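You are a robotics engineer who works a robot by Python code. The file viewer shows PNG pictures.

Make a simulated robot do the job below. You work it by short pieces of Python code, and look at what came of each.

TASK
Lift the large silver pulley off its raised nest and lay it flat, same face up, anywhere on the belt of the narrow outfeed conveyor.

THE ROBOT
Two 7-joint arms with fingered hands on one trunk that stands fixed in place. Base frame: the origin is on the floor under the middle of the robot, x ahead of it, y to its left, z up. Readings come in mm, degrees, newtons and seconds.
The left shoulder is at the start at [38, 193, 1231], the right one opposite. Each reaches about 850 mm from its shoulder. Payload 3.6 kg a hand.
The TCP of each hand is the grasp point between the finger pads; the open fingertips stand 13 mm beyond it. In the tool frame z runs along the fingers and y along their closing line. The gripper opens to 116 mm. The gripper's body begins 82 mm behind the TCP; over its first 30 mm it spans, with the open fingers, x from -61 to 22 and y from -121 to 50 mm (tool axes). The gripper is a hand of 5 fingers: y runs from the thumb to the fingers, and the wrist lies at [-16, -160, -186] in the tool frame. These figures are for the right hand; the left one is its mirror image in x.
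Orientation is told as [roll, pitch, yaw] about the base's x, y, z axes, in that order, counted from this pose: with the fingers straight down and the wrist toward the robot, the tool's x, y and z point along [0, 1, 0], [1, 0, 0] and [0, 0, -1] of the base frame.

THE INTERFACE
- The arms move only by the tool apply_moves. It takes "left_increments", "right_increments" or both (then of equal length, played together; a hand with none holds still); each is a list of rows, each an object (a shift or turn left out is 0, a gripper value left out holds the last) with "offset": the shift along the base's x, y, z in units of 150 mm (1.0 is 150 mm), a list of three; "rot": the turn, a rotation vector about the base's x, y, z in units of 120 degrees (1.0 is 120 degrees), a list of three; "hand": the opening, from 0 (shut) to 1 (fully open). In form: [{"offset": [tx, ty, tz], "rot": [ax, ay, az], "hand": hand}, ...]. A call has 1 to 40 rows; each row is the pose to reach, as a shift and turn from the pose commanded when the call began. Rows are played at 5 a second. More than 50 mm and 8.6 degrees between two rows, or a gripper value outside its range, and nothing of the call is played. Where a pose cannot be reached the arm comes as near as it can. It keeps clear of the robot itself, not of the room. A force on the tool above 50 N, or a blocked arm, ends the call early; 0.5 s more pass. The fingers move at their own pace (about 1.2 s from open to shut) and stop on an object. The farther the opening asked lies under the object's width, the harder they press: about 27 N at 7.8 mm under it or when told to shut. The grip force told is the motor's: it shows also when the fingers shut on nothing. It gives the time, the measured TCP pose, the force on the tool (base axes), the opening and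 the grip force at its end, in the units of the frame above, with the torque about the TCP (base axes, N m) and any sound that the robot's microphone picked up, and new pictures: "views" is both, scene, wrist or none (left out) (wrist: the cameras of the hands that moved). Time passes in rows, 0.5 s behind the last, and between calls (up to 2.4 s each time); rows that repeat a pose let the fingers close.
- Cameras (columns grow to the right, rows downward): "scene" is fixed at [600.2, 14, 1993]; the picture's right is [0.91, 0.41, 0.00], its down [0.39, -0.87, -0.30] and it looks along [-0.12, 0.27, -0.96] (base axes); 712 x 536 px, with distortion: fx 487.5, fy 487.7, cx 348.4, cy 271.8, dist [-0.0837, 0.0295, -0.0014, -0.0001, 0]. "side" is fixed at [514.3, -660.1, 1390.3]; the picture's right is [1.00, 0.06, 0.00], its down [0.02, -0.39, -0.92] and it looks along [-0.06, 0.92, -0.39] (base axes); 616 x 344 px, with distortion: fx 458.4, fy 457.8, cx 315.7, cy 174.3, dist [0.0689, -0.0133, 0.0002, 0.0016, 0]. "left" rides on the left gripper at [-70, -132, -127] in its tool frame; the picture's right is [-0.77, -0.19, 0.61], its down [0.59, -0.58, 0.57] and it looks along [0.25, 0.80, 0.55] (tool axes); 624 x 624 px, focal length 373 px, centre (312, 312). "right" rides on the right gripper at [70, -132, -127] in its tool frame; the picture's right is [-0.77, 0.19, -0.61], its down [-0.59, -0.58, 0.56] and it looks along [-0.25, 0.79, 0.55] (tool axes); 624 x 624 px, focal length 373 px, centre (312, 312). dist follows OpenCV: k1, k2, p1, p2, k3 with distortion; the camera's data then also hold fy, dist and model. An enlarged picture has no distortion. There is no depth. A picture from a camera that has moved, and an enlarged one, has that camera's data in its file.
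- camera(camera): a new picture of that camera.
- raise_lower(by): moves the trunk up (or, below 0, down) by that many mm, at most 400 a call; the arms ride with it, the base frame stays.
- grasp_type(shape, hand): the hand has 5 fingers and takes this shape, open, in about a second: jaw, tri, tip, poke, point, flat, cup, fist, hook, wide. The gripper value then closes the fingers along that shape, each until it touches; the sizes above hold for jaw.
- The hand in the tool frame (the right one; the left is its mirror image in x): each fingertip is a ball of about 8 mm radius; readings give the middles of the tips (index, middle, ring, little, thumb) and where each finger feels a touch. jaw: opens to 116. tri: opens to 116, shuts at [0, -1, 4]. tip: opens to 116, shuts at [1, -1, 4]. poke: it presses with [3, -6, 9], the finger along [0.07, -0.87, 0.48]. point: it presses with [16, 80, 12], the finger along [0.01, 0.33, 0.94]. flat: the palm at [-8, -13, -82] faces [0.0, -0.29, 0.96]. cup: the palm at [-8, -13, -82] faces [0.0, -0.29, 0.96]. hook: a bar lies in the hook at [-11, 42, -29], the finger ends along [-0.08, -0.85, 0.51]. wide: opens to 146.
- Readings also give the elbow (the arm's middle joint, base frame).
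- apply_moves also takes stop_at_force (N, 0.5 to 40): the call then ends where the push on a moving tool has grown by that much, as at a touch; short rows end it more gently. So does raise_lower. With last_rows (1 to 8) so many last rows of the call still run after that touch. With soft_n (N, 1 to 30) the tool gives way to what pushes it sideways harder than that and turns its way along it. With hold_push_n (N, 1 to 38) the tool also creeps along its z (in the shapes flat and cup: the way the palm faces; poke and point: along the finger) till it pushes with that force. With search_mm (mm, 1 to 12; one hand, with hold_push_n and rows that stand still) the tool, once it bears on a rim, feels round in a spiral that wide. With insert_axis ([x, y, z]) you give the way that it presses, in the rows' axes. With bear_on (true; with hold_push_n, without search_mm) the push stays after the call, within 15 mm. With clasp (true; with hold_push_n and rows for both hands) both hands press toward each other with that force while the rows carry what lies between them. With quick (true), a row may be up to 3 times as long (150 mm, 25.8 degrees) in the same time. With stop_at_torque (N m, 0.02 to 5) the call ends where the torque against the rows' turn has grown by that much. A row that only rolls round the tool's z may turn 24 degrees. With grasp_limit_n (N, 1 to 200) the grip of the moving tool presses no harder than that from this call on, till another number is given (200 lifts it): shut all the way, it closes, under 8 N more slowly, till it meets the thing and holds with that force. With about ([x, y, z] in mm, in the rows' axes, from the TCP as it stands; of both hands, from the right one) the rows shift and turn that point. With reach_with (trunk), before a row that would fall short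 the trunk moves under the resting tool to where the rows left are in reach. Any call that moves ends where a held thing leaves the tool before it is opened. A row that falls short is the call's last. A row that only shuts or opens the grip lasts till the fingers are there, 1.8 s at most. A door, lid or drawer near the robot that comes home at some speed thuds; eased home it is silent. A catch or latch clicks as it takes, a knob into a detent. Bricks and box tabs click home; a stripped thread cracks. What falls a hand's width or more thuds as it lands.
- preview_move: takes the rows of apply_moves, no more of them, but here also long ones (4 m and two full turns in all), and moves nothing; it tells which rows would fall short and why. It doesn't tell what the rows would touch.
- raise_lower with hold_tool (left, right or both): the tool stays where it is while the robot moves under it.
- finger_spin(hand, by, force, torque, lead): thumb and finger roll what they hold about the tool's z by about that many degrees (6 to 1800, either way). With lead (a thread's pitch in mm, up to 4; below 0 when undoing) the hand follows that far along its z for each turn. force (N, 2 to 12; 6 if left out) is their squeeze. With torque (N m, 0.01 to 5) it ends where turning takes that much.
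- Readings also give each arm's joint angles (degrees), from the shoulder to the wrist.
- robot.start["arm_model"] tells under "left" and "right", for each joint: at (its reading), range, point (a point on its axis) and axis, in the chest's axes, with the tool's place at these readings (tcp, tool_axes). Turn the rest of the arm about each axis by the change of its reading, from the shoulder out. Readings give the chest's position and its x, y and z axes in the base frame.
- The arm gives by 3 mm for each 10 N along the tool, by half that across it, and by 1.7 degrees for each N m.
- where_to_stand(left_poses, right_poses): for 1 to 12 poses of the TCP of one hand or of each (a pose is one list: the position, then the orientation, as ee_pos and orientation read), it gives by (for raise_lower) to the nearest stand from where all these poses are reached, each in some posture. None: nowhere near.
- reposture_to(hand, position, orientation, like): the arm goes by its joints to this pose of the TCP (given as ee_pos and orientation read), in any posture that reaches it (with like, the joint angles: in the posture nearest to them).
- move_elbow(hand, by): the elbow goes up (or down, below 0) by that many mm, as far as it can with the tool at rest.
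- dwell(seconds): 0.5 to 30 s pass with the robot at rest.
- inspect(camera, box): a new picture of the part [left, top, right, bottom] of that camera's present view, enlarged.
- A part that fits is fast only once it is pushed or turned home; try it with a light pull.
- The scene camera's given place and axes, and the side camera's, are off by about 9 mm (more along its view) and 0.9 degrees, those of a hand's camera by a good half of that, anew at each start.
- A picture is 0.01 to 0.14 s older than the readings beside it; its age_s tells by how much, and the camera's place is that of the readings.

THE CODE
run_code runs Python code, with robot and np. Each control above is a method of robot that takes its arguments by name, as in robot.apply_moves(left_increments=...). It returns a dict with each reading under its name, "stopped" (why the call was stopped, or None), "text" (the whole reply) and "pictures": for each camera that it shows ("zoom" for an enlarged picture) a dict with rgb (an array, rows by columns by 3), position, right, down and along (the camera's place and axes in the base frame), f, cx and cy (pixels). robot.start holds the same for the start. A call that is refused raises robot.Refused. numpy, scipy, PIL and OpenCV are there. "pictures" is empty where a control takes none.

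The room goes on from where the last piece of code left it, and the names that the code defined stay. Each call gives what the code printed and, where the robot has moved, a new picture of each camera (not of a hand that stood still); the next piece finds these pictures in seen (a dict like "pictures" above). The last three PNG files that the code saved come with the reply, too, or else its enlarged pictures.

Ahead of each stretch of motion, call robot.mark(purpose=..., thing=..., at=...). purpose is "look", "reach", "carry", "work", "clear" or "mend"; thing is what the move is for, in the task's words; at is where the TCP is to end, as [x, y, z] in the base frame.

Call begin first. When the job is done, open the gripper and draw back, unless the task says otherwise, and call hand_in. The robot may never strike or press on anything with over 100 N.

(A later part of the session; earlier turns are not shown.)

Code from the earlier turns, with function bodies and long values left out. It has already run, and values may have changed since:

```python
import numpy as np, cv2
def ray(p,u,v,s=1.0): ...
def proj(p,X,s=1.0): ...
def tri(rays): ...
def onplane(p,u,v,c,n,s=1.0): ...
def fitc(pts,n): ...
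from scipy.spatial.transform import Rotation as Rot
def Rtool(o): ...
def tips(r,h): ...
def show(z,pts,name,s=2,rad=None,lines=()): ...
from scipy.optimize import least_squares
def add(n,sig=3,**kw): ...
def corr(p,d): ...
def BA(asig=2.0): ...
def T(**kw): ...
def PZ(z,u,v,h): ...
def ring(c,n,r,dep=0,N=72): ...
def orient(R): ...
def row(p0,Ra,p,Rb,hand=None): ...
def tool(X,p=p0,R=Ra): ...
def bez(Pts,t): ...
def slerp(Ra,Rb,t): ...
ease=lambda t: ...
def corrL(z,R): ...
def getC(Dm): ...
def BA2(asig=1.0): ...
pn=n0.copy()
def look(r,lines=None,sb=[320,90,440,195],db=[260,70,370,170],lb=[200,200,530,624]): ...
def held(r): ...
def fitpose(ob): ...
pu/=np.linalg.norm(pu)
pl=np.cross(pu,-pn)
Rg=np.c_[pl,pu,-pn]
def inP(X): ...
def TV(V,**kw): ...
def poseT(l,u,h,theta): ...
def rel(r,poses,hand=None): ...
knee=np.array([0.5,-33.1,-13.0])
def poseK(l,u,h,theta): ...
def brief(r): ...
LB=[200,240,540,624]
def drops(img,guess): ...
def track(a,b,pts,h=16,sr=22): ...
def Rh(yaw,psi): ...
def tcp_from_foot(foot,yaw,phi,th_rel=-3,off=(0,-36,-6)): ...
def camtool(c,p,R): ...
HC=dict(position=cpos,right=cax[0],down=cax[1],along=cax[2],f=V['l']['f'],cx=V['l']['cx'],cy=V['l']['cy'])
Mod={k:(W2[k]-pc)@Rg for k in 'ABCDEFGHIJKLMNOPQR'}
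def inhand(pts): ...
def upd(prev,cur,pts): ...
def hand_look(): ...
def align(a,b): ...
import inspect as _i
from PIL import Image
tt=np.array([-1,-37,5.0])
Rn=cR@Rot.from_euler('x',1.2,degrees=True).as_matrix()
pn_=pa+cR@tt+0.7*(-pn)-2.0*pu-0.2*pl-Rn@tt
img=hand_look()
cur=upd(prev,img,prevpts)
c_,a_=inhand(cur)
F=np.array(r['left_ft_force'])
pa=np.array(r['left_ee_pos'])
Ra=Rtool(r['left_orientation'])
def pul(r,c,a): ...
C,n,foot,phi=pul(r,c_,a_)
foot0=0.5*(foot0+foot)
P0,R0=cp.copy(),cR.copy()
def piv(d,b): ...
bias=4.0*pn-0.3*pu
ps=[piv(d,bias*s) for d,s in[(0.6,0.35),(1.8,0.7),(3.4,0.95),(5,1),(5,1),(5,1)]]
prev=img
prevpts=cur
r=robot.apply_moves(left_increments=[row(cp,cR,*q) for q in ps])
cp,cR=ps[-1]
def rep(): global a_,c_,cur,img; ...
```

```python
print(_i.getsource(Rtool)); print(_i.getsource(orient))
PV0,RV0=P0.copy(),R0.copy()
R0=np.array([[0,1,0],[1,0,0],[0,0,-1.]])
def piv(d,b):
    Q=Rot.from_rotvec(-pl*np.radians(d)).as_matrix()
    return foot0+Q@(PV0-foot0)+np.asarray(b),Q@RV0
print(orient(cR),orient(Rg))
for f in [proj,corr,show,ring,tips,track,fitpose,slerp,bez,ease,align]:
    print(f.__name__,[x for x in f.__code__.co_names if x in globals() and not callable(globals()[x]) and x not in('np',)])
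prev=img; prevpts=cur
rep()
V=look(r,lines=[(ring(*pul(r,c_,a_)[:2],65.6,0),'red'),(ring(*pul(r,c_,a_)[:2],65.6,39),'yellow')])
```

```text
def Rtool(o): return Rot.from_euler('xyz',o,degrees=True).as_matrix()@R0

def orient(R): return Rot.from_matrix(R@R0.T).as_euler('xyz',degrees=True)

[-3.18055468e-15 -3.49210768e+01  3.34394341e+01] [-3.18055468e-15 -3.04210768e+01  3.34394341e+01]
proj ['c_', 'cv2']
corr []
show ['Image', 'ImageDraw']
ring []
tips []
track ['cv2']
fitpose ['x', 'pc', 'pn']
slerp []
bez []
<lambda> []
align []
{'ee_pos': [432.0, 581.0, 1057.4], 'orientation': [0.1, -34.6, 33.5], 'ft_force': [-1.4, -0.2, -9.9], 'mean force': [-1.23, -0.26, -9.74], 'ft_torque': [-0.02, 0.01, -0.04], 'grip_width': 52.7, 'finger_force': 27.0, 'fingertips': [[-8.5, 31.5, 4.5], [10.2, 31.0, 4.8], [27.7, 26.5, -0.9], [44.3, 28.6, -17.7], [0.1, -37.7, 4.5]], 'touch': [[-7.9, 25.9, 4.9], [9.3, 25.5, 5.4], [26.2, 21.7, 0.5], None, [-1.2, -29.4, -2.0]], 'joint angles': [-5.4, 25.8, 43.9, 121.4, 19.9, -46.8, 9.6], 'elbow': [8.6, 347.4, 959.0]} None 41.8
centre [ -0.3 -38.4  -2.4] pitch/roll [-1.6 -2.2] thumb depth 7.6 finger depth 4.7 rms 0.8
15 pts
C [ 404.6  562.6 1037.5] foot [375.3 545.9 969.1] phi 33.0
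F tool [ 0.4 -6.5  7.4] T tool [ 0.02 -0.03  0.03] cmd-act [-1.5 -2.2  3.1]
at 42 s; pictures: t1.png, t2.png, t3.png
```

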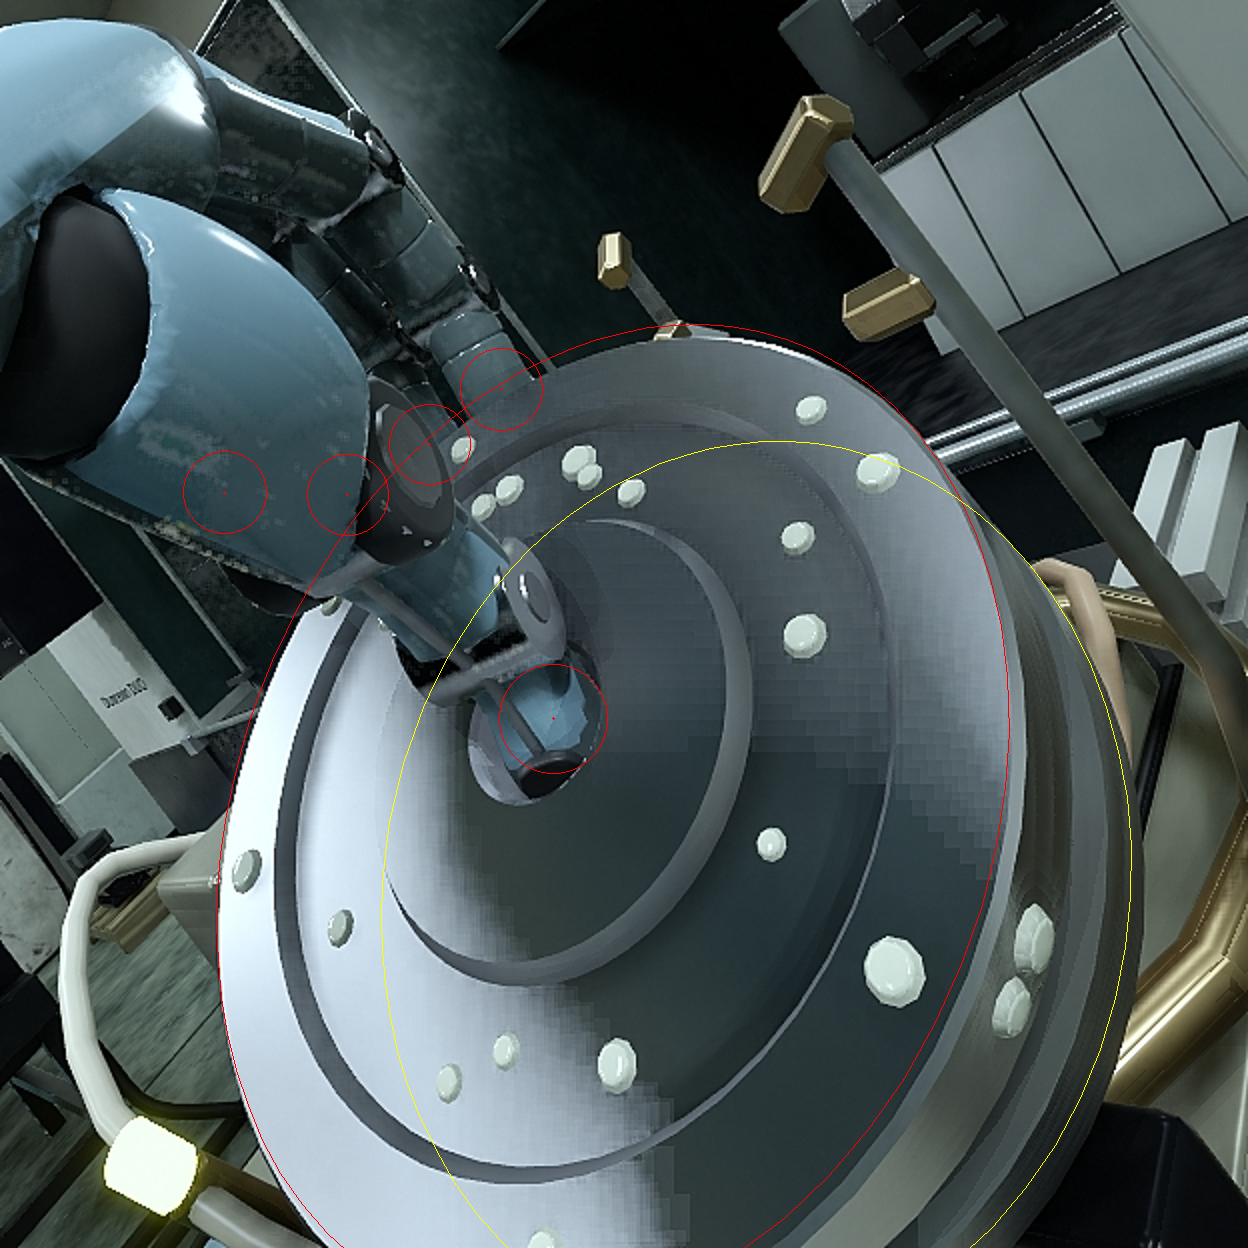

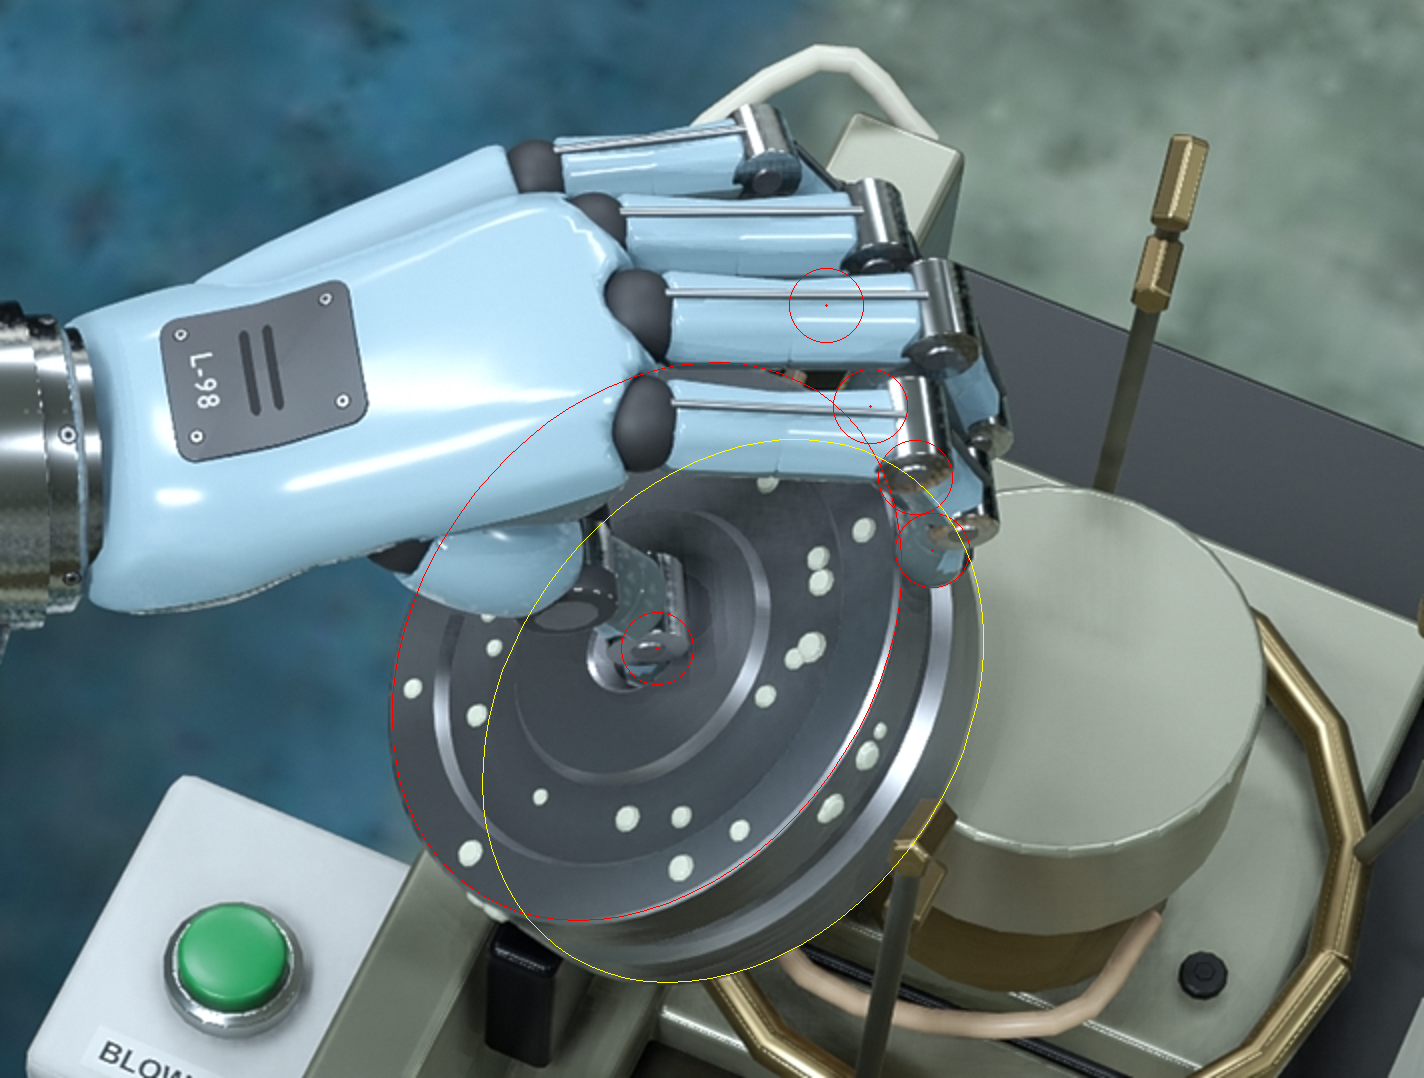

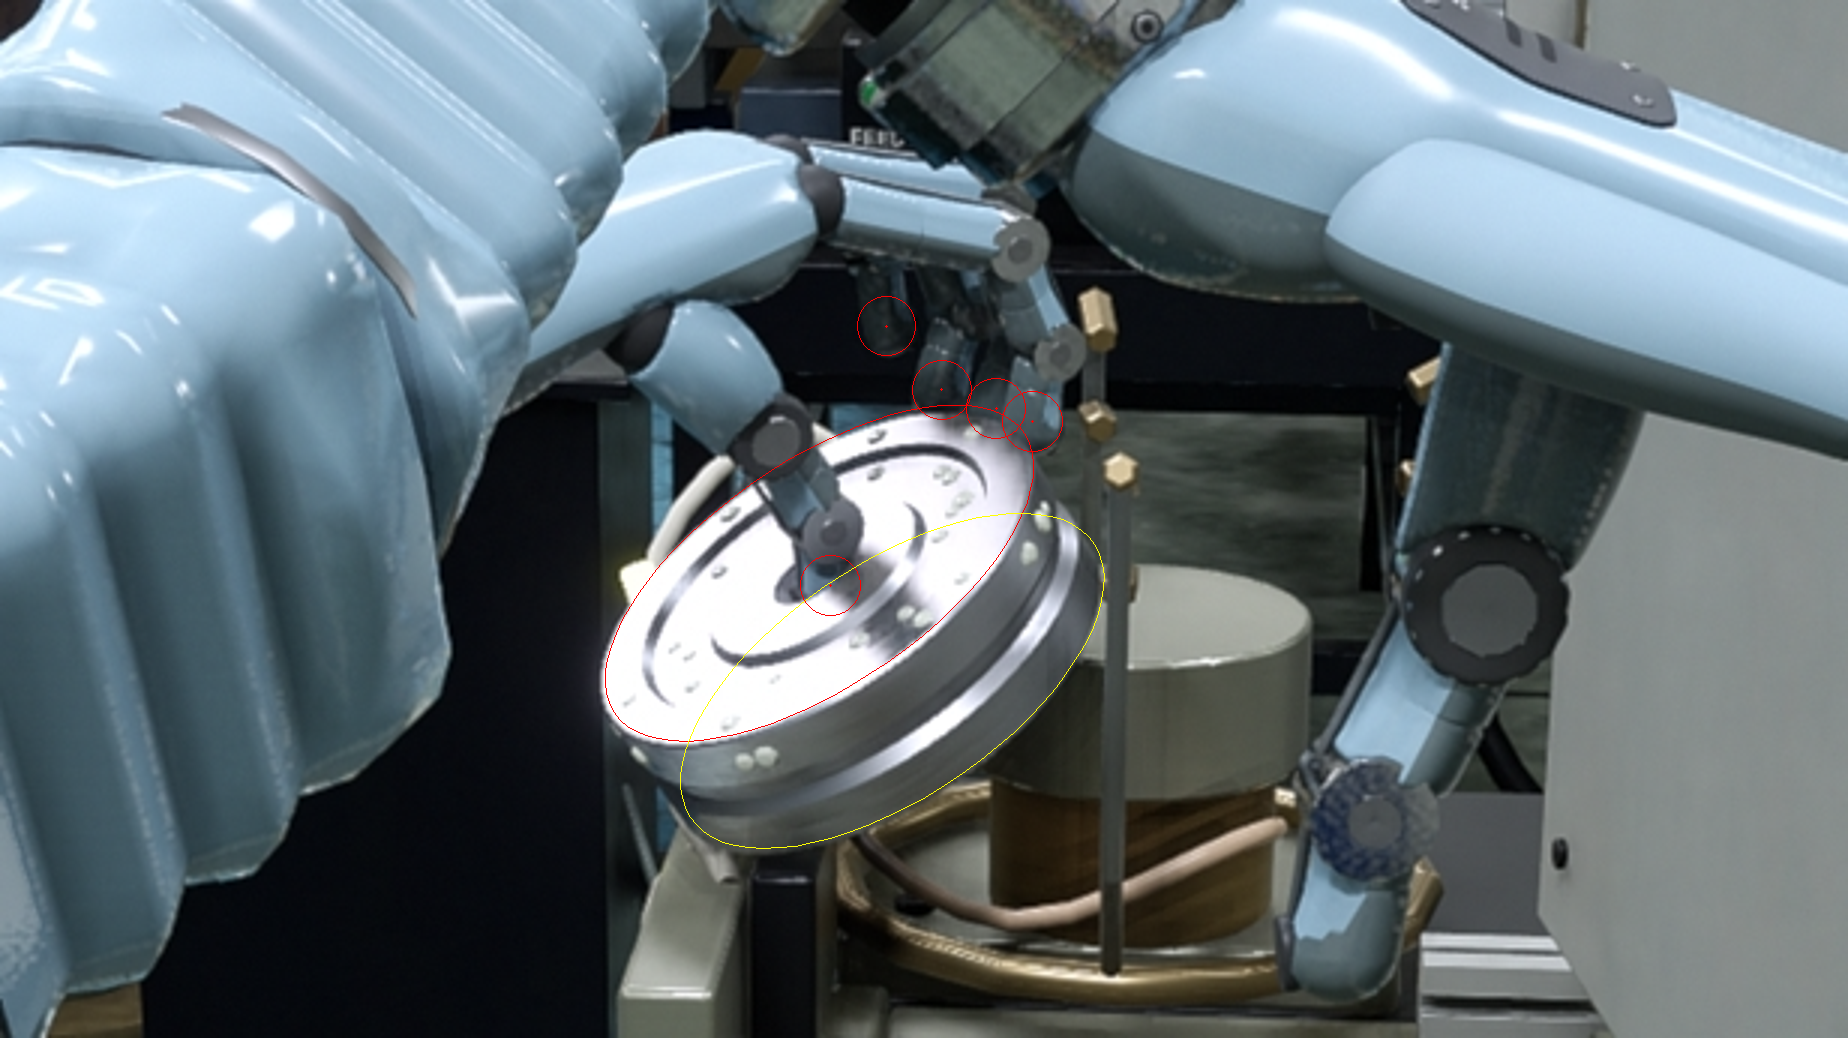

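```python
ds=[5.8,7.6,10,12.6,15,16.6,17,17,17]
ps=[piv(d,bias) for d in ds]
prev=img; prevpts=cur
r=robot.apply_moves(left_increments=[row(cp,cR,*q) for q in ps])
cp,cR=ps[-1]; dcur=17
rep()
```

```text
{'ee_pos': [414.8, 568.1, 1072.1], 'orientation': [0.0, -46.5, 33.3], 'ft_force': [-2.8, -0.2, -11.6], 'mean force': [-1.9, -0.28, -11.7], 'ft_torque': [0.0, 0.14, -0.02], 'grip_width': 51.8, 'finger_force': 26.9, 'fingertips': [[-9.3, 30.1, 5.6], [9.9, 29.7, 4.2], [26.3, 26.3, -0.7], [44.3, 28.6, -17.7], [-1.0, -38.1, 5.1]], 'touch': [[-8.8, 25.3, 4.9], [9.0, 25.5, 3.8], [24.2, 20.7, 0.1], None, [-1.8, -30.1, -0.1]], 'joint angles': [-9.7, 18.4, 43.8, 123.6, 18.9, -29.5, 7.0], 'elbow': [-16.2, 310.6, 944.6]} None 43.7
centre [ -0.8 -39.4  -0.3] pitch/roll [-0.5 -0.6] thumb depth 5.6 finger depth 4.2 rms 0.9
9 pts
C [ 392.4  552.4 1043.8] foot [377.6 543.  969.5] phi 46.0
F tool [ 0.8 -9.7  6.8] T tool [0.12 0.04 0.07] cmd-act [-0.6 -0.1 -0.3]
at 44 s; pictures: scene, left, side, 166_zoom.png
```

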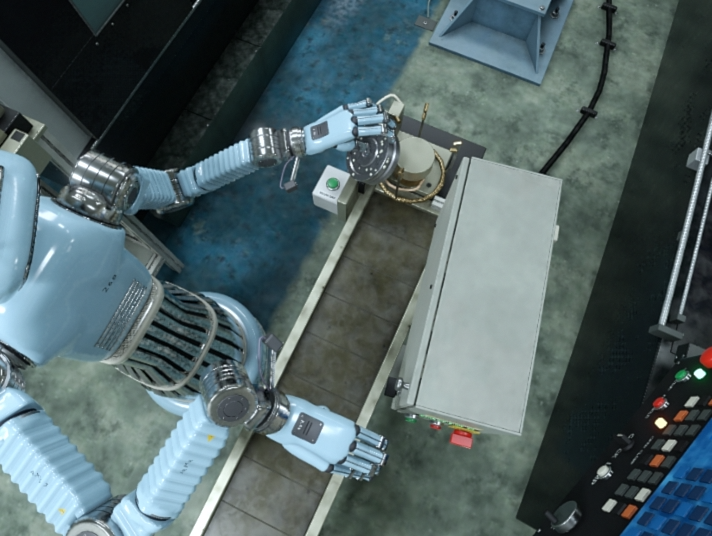

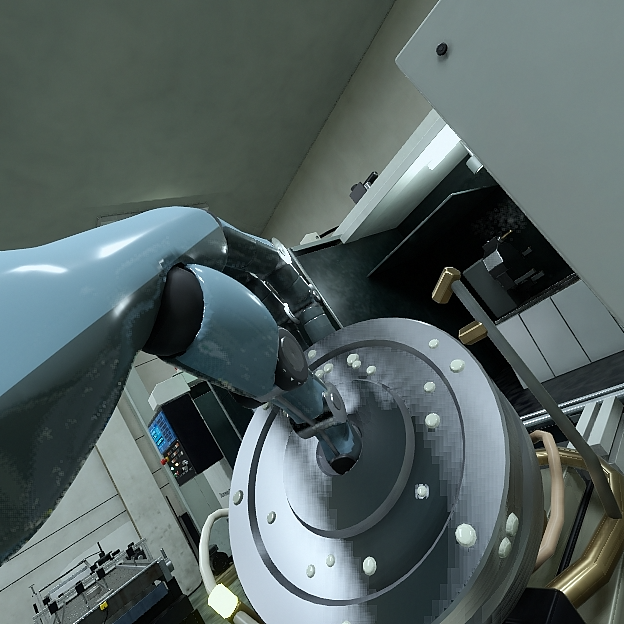

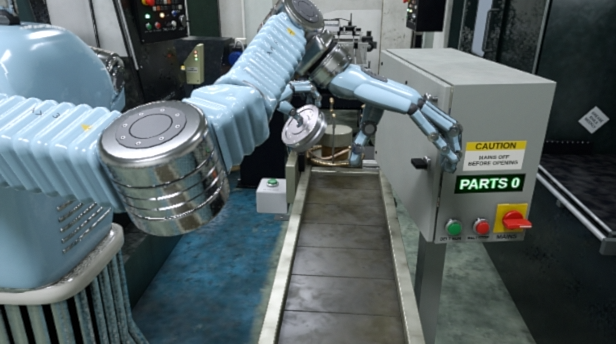

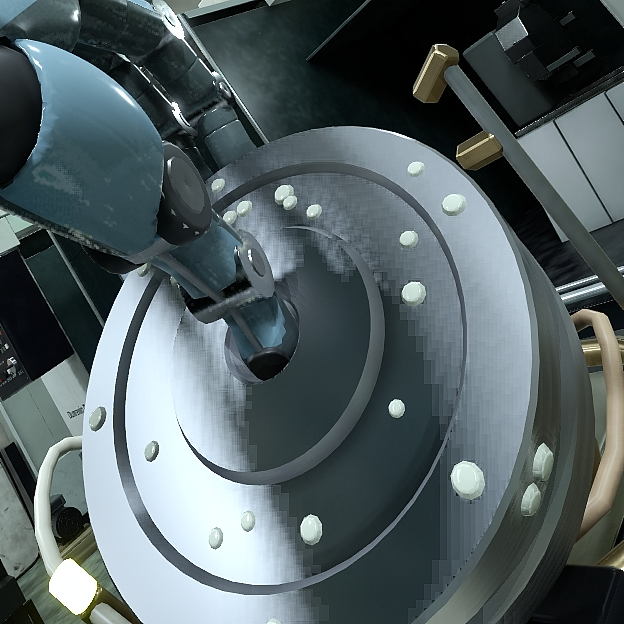

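```python
bias2=bias+np.array([0,0,-2.0])
sched=[(17.4,0.6),(18.6,1),(20.8,1),(23.6,1),(26.4,1),(28.4,1),(29,1),(29,1),(29,1)]
ps=[piv(d,bias+(bias2-bias)*s) for d,s in sched]
prev=img; prevpts=cur
r=robot.apply_moves(left_increments=[row(cp,cR,*q) for q in ps])
cp,cR=ps[-1]; dcur=29
rep()
```

```text
{'ee_pos': [396.6, 556.7, 1077.4], 'orientation': [0.0, -58.3, 33.4], 'ft_force': [-1.3, -0.3, -9.2], 'mean force': [-1.29, -0.34, -7.55], 'ft_torque': [-0.05, 0.18, -0.01], 'grip_width': 51.7, 'finger_force': 27.0, 'fingertips': [[-8.1, 30.3, 4.8], [10.2, 30.6, 4.2], [26.3, 26.3, -0.7], [44.3, 28.6, -17.7], [-1.0, -38.1, 5.1]], 'touch': [[-7.9, 25.8, 5.0], [8.5, 25.4, 3.5], [24.7, 21.0, 1.5], None, [-1.6, -29.8, -0.2]], 'joint angles': [-14.0, 13.0, 41.8, 121.6, 18.9, -9.1, 4.6], 'elbow': [-40.4, 278.4, 940.2]} None 45.6
centre [ -0.8 -39.1   0.1] pitch/roll [-0.8 -0.9] thumb depth 5.2 finger depth 3.4 rms 0.1
4 pts
C [ 379.9  544.8 1044.1] foot [378.  543.6 967.8] phi 57.5
F tool [ 0.4 -7.1  2.9] T tool [0.18 0.02 0.05] cmd-act [-0.4 -0.5 -0.6]
at 46 s; pictures: scene, left, side, 169_zoom.png
```

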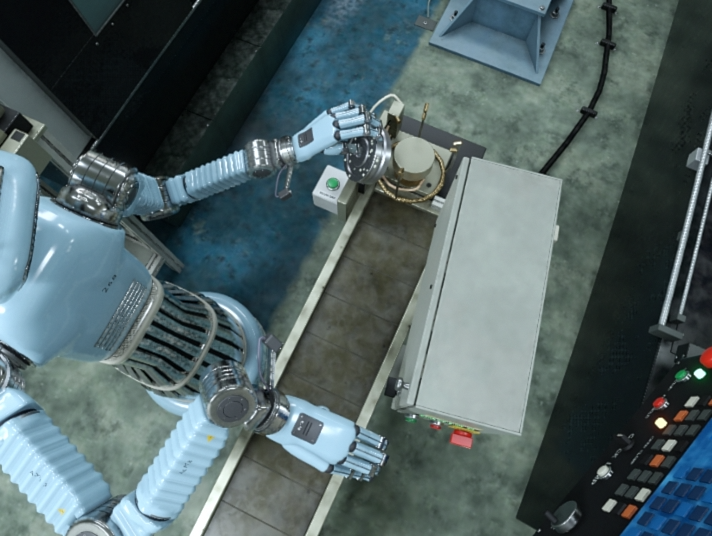

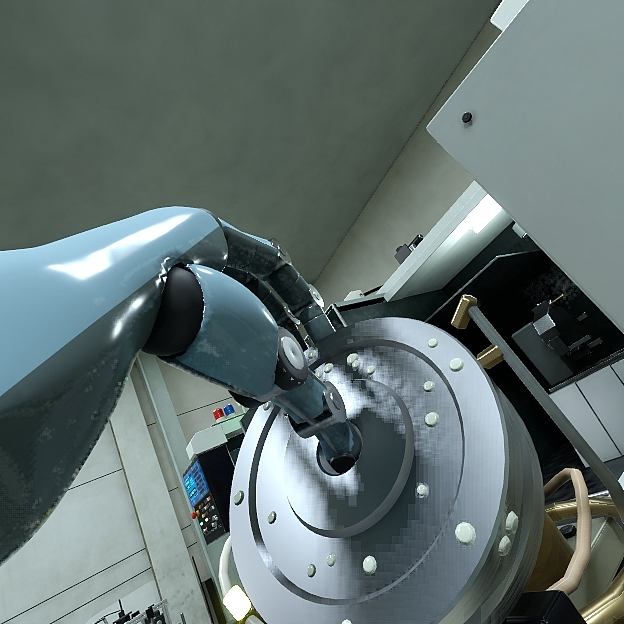

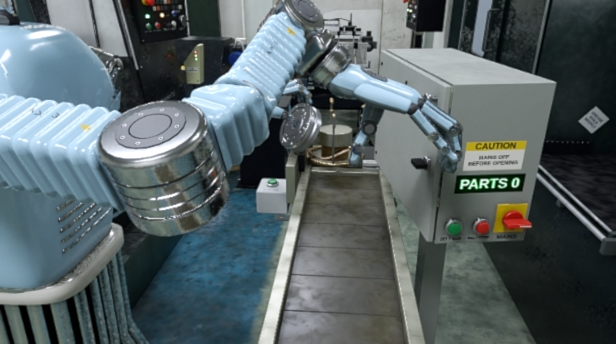

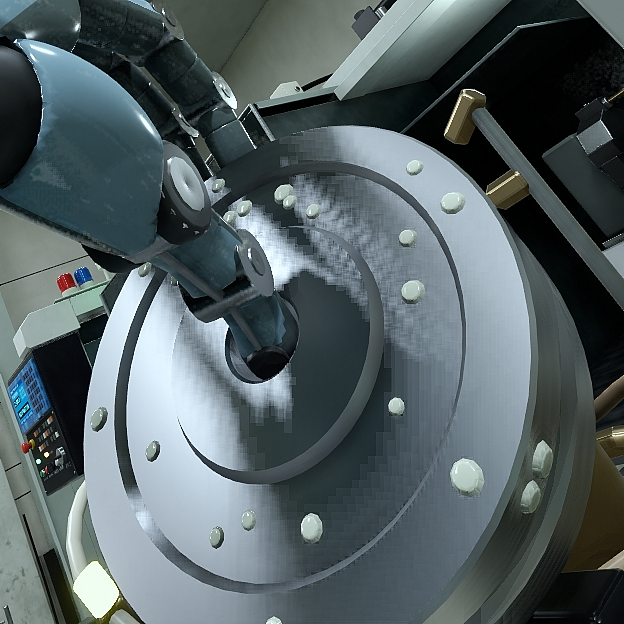

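```python
import glob, cv2
print(sorted(glob.glob('*zoom*.png'))[-30:])
print(LB)
Ra_=Rot.align_vectors([a_],[[0,0,1]])[0]
print({k:np.round(v,1) for k,v in Mod.items()})
print(cur, prevpts)
Cn=pul(r,c_,a_)
V=look(r,lines=[(ring(Cn[0],Cn[1],65.6,0),'red'),(ring(Cn[0],Cn[1],65.6,39),'yellow')],sb=[320,100,420,195],db=[260,80,350,170],lb=[270,270,400,400])
```

```text
[]
[200, 240, 540, 624]
{'A': array([ 21.7, -55. ,   0.1]), 'B': array([-26.4, -52.1,  -0.3]), 'C': array([-57.9,  -4.4,  -0.1]), 'D': array([-57.1,  11. ,  -0.1]), 'E': array([-5.2, 58.5,  0.1]), 'F': array([31.1, 50.5, -0.3]), 'G': array([ 30.8, -32.9,   2.8]), 'H': array([ 21.7, -34. ,   3. ]), 'I': array([  8. , -42.7,   3.1]), 'J': array([-20.6, -33.1,   2.9]), 'K': array([-37.6, -14.4,   2.7]), 'L': array([-44.2,  -2.1,   3. ]), 'M': array([-27.8,  24.8,   2.8]), 'N': array([-23.1,  33.8,   2.8]), 'O': array([-22.8,  38.4,   2.9]), 'P': array([-9.2, 44.6,  2.6]), 'Q': array([-3.1, 45.8,  3. ]), 'R': array([21.7, 40.1,  2.8])}
{'B': (932.4000000000001, 954.1999999999998), 'J': (791.5, 813.4000000000001), 'O': (567.4000000000001, 386.5999999999999), 'I': (622.0000000000002, 1056.2)} {'B': (933.8000000000001, 959.2999999999998), 'D': (831.6999999999999, 338.30000000000007), 'J': (792.1, 817.3000000000001), 'K': (826.4, 585.5000000000001), 'L': (817.5000000000001, 477.69999999999993), 'M': (627.3000000000001, 422.79999999999984), 'N': (576.9999999999999, 402.1), 'O': (567.8000000000001, 387.19999999999993), 'I': (621.4000000000002, 1059.1000000000001)}
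at 46 s; pictures: t1.png, t2.png, t3.png
```

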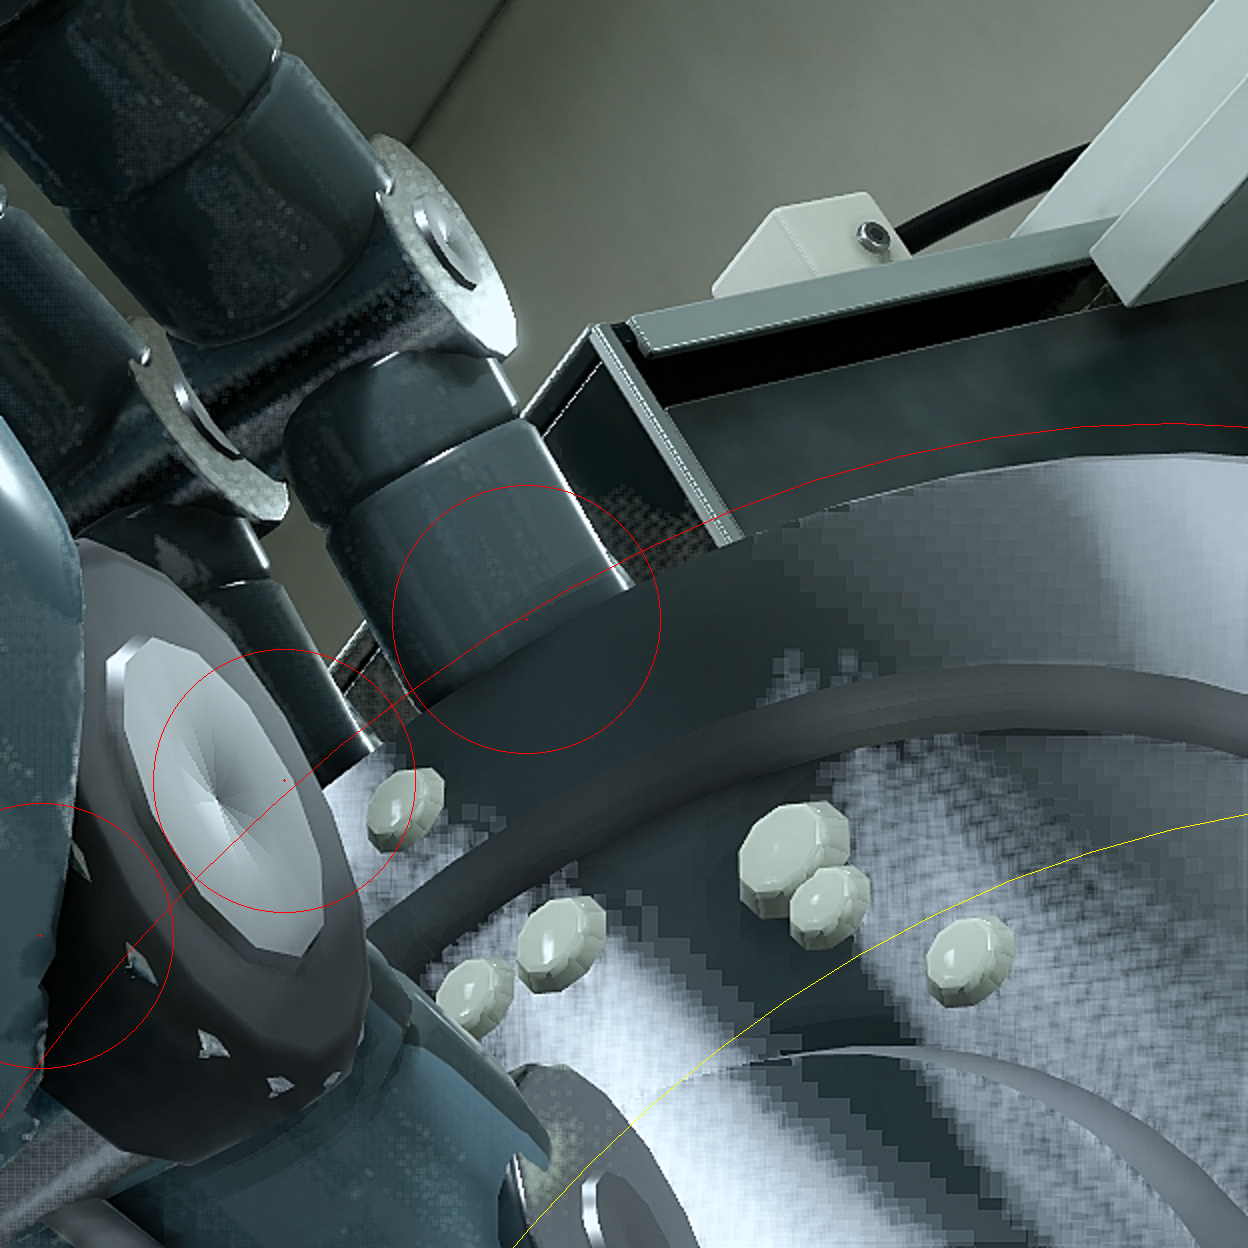

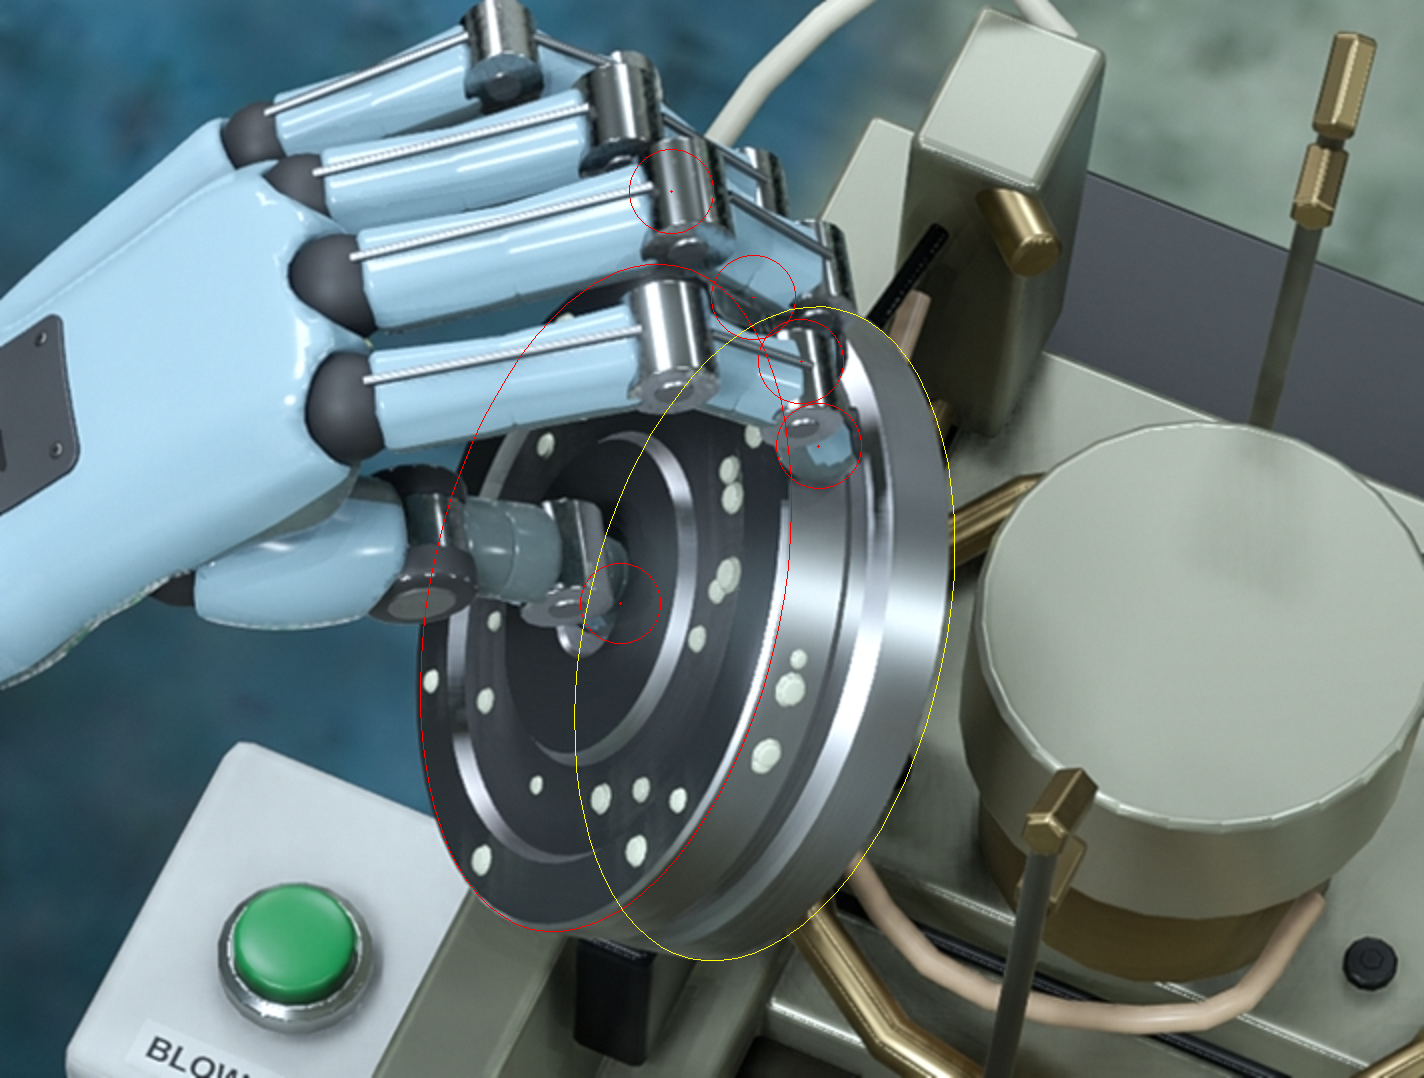

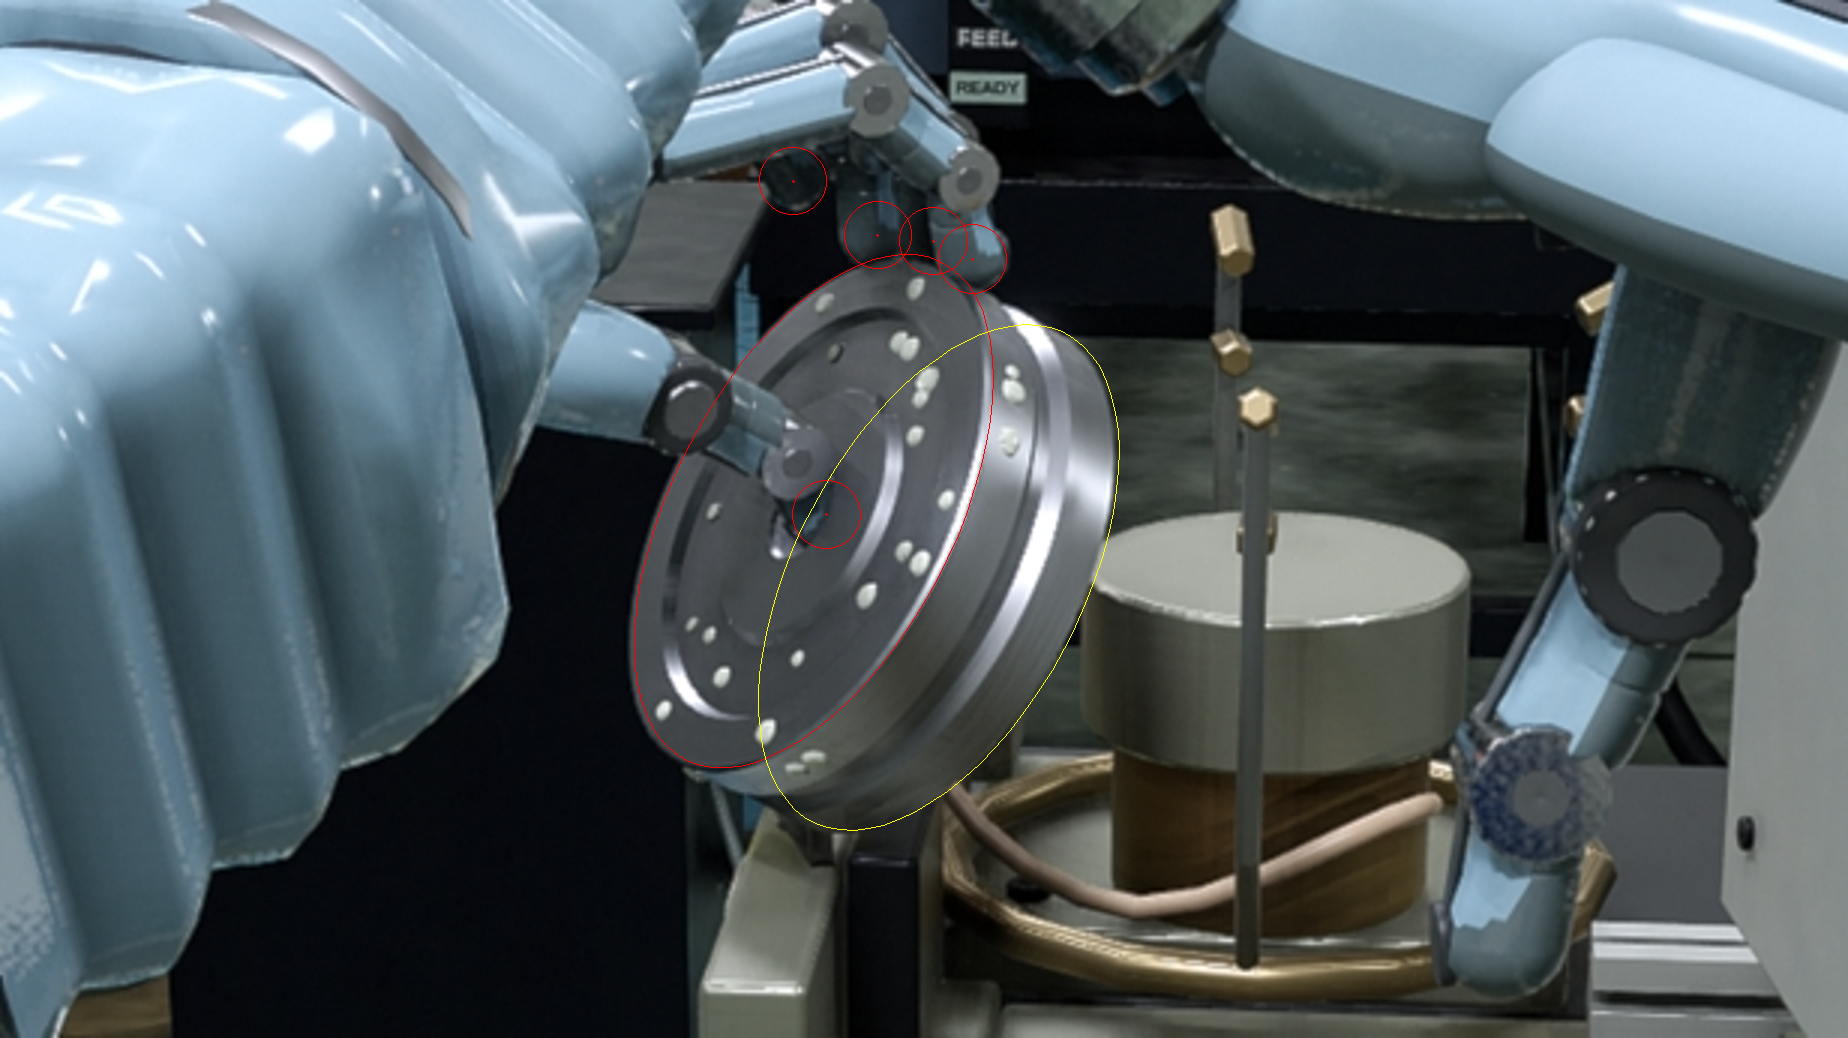

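```python
def gm(im):
    g=cv2.GaussianBlur(cv2.cvtColor(im,cv2.COLOR_RGB2GRAY).astype(np.float32),(0,0),0.8)
    return np.sqrt(np.hypot(cv2.Sobel(g,-1,1,0),cv2.Sobel(g,-1,0,1)))
def track2(A,B,pts,h=13,sr=12):
    A=gm(A);B=gm(B);o={}
    for k,(u,v) in pts.items():
        u2,v2=int(u/2),int(v/2); hh=h+(7 if k=='B' else 2 if k in'CIK' else -2)
        if min(u2,v2)<hh+sr or max(u2,v2)>623-hh-sr: continue
        m=cv2.matchTemplate(B[v2-hh-sr:v2+hh+sr+1,u2-hh-sr:u2+hh+sr+1],A[v2-hh:v2+hh+1,u2-hh:u2+hh+1],cv2.TM_CCOEFF_NORMED)
        m=cv2.resize(m,None,fx=16,fy=16,interpolation=cv2.INTER_CUBIC); _,mx,_,(x,y)=cv2.minMaxLoc(m)
        o[k]=(round(2*((x+.5)/16-.5-sr),2),round(2*((y+.5)/16-.5-sr),2),round(mx,2))
    return o
def fitin(pts):
    def res(x):
        R=Rot.from_rotvec(x[3:]).as_matrix()
        return np.concatenate([proj(HC,x[:3]+R@Mod[k],2)[0]-v for k,v in pts.items()])
    s=least_squares(res,[0,-35,-8,0,0,0],x_scale=[1,1,1,.01,.01,.01],loss='soft_l1',f_scale=2)
    return s.x[:3],Rot.from_rotvec(s.x[3:]).as_matrix()
cc,RR=fitin(prevpts)
allp={k:tuple(proj(HC,cc+RR@Mod[k],2)[0]) for k in Mod if k not in 'AR'}
inhand(allp)
t=track2(prev,img,allp); print(t)
cur={k:(allp[k][0]+v[0],allp[k][1]+v[1]) for k,v in t.items() if v[2]>0.6}
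c_,a_=inhand(cur)
print('finger joint',track2(prev,img,{'B':(448,190),'C':(440,280),'I':(350,170)}), 'thumb',track2(prev,img,{'B':(510,520),'C':(530,720)}))
Image.fromarray(np.hstack([prev,img])).save('t1.png')
```

```text
centre [ -0.8 -39.4  -0.3] pitch/roll [-0.5 -0.6] thumb depth 5.6 finger depth 4.2 rms 0.0
{'B': (-1.06, -4.94, 0.87), 'C': (-2.44, -3.56, 0.89), 'D': (-2.44, -2.94, 0.77), 'E': (0.44, -0.06, 0.61), 'F': (0.94, -0.94, 0.84), 'G': (1.81, -1.69, 0.93), 'H': (1.19, -1.94, 0.81), 'I': (0.81, -2.81, 0.96), 'J': (-0.81, -3.69, 0.92), 'K': (-1.06, -3.19, 0.81), 'L': (-1.44, -2.81, 0.8), 'M': (0.56, -1.69, 0.55), 'N': (-0.31, -1.19, 0.75), 'O': (-0.44, -0.94, 0.9), 'P': (0.44, -0.56, 0.67), 'Q': (0.19, -0.19, 0.64)}
centre [ -0.9 -39.2  -0.3] pitch/roll [-0.6 -1. ] thumb depth 5.5 finger depth 4.0 rms 0.3
finger joint {'B': (-0.69, 1.06, 0.54), 'C': (0.94, -1.44, 0.71), 'I': (-24.69, -22.31, 0.65)} thumb {'B': (-0.69, -1.69, 0.89), 'C': (-0.56, -2.19, 0.77)}
at 46 s; pictures: t1.png
```

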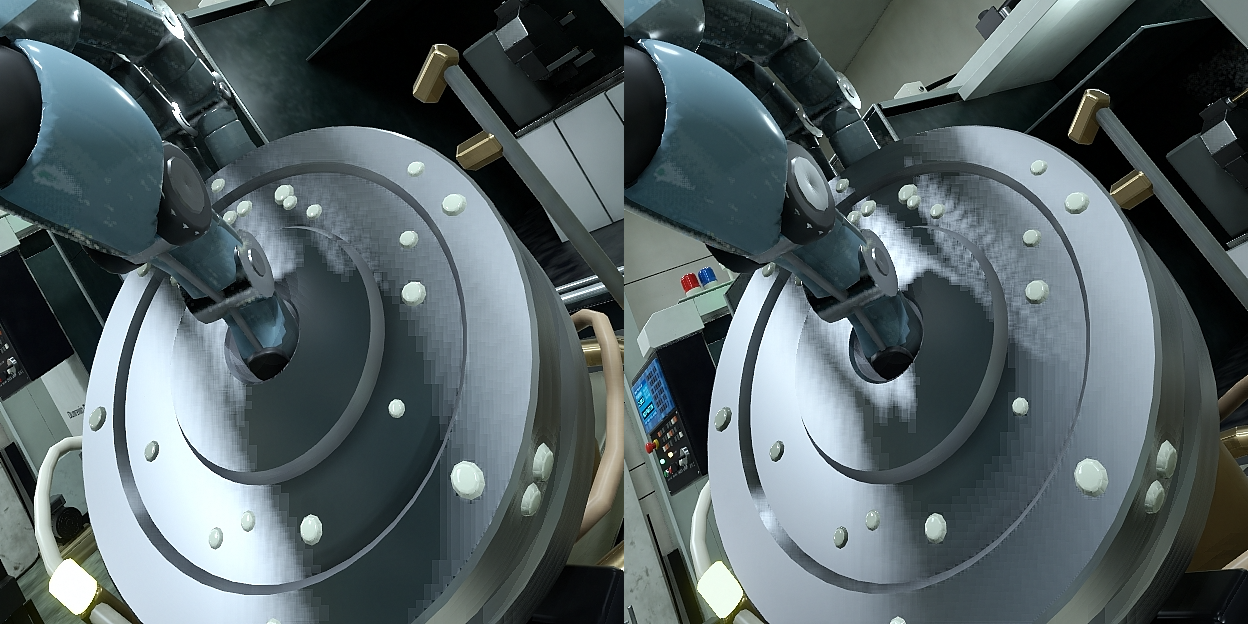

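```python
hd=np.array([pu[0],pu[1],0]); hd/=np.linalg.norm(hd)
def rep():
    global img,cur,c_,a_
    brief(r)
    img=hand_look(); t=track2(prev,img,prevpts)
    good={k:(prevpts[k][0]+v[0],prevpts[k][1]+v[1]) for k,v in t.items() if v[2]>0.62}
    c_,a_=inhand(good); print(len(good),'pts')
    cc,RR=fitin(good); cur={k:good.get(k,tuple(proj(HC,cc+RR@Mod[k],2)[0])) for k in Mod if k not in 'AR'}
    C,n,foot,phi=pul(r,c_,a_); print('C',C.round(1),'foot',foot.round(1),'phi',round(phi,1))
    R=Rtool(r['left_orientation']); F=np.array(r.get('left_mean force',r['left_ft_force'])); T=np.array(r['left_ft_torque'])
    print('F tool',(F@R).round(1),'T tool',(T@R).round(2),'cmd-act',(cp-np.array(r['left_ee_pos'])).round(1))
cc,RR=fitin(cur); cur={k:cur.get(k,tuple(proj(HC,cc+RR@Mod[k],2)[0])) for k in Mod if k not in 'AR'}
sched=[(29.8,0),(31.6,0),(34.2,0),(37.2,0),(40.2,0.2),(43,0.5),(45.4,1),(47,1.8),(47.5,3),(47.5,4.2),(47.5,4.2),(47.5,4.2)]
ps=[piv(d,bias2+np.array([0,0,s])-0.4*hd) for d,s in sched]
print(ps[-1][0],orient(ps[-1][1]))
rows=[row(cp,cR,*q) for q in ps]
print(robot.preview_move(left_increments=rows)['text'])
prev=img; prevpts=cur
r=robot.apply_moves(left_increments=rows)
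cp,cR=ps[-1]; dcur=47.5
rep()
```

```text
[ 366.89166008  536.8103247  1082.63934372] [-9.54166404e-15 -7.74210768e+01  3.34394341e+01]
every row is in reach
left fingertips at the last pose, as now bent (base frame): [[382.0, 535.0, 1113.0], [371.0, 551.0, 1113.0], [356.0, 562.0, 1109.0], [334.0, 567.0, 1116.0], [365.0, 534.0, 1045.0]]
{'ee_pos': [367.8, 538.2, 1080.8], 'orientation': [0.7, -76.8, 32.8], 'ft_force': [-1.8, -1.0, -13.3], 'mean force': [-1.43, -0.85, -13.5], 'ft_torque': [-0.13, 0.26, 0.0], 'grip_width': 53.2, 'finger_force': 26.8, 'fingertips': [[-9.2, 29.4, 5.2], [9.5, 28.8, 4.6], [26.9, 25.3, -1.1], [44.3, 28.6, -17.7], [-0.7, -38.3, 6.7]], 'touch': [[-8.1, 24.0, 5.0], [8.6, 24.5, 3.9], None, None, [-1.5, -30.7, 0.6]], 'joint angles': [-16.9, 9.2, 37.5, 112.3, 16.8, 23.6, 3.9], 'elbow': [-56.2, 258.5, 939.6]} None 48.2
centre [ -1.2 -40.2  -0.5] pitch/roll [-2.5 -1.7] thumb depth 5.6 finger depth 1.7 rms 0.7
12 pts
C [ 360.3  532.  1041.7] foot [377.2 542.4 968.1] phi 74.3
F tool [  0.  -13.5   1.5] T tool [0.29 0.01 0.03] cmd-act [-0.9 -1.4  1.8]
at 48 s; pictures: scene, left, side, 176_zoom.png
```

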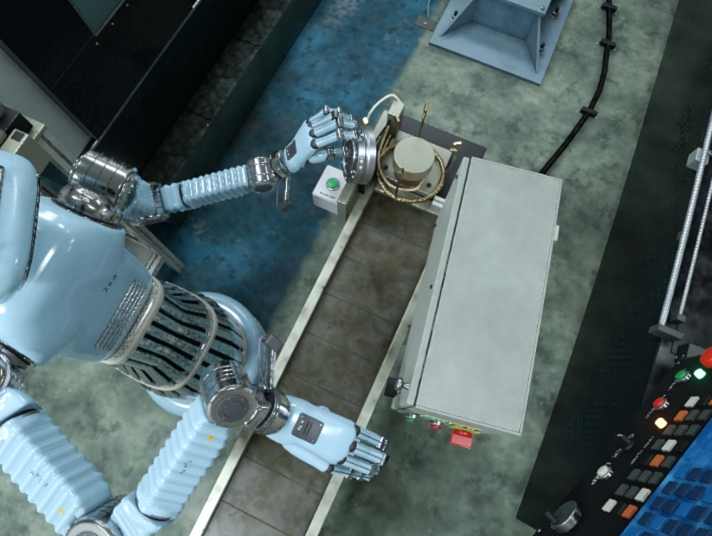

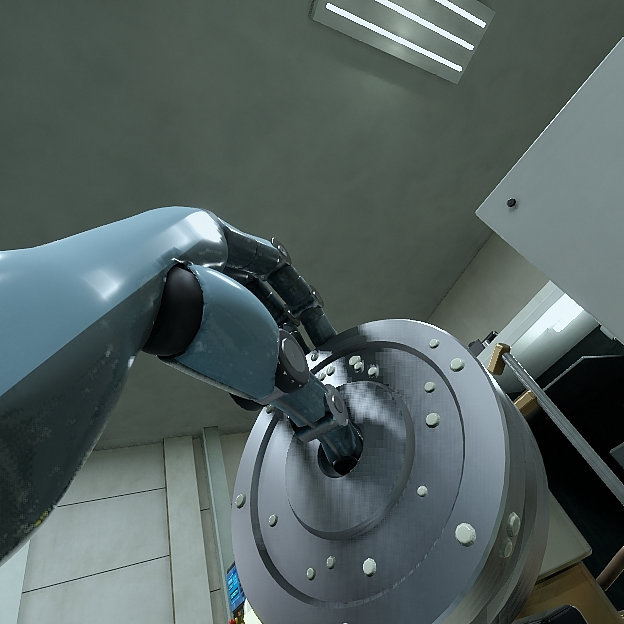

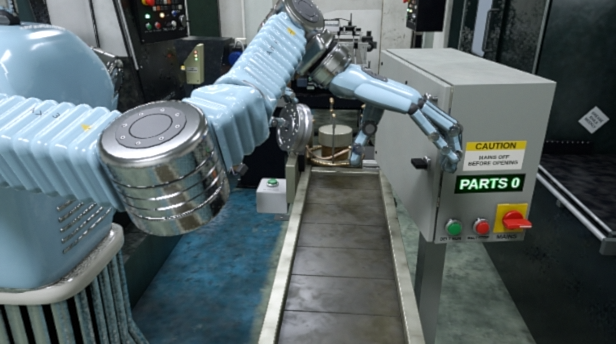

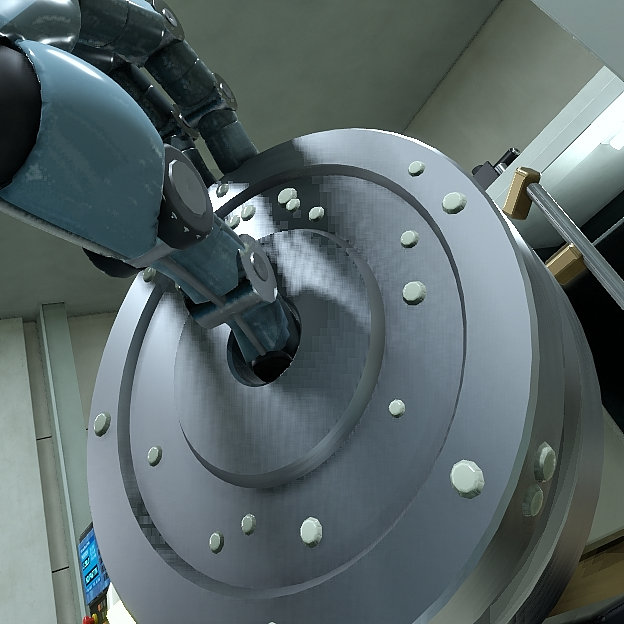

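```python
Cn=pul(r,c_,a_)
V=look(r,lines=[(ring(Cn[0],Cn[1],65.6,0),'red'),(ring(Cn[0],Cn[1],65.6,39),'yellow')],sb=[335,115,400,190],db=[265,90,330,170],lb=[280,290,370,380])
```

```text
at 48 s; pictures: t1.png, t2.png, t3.png
```

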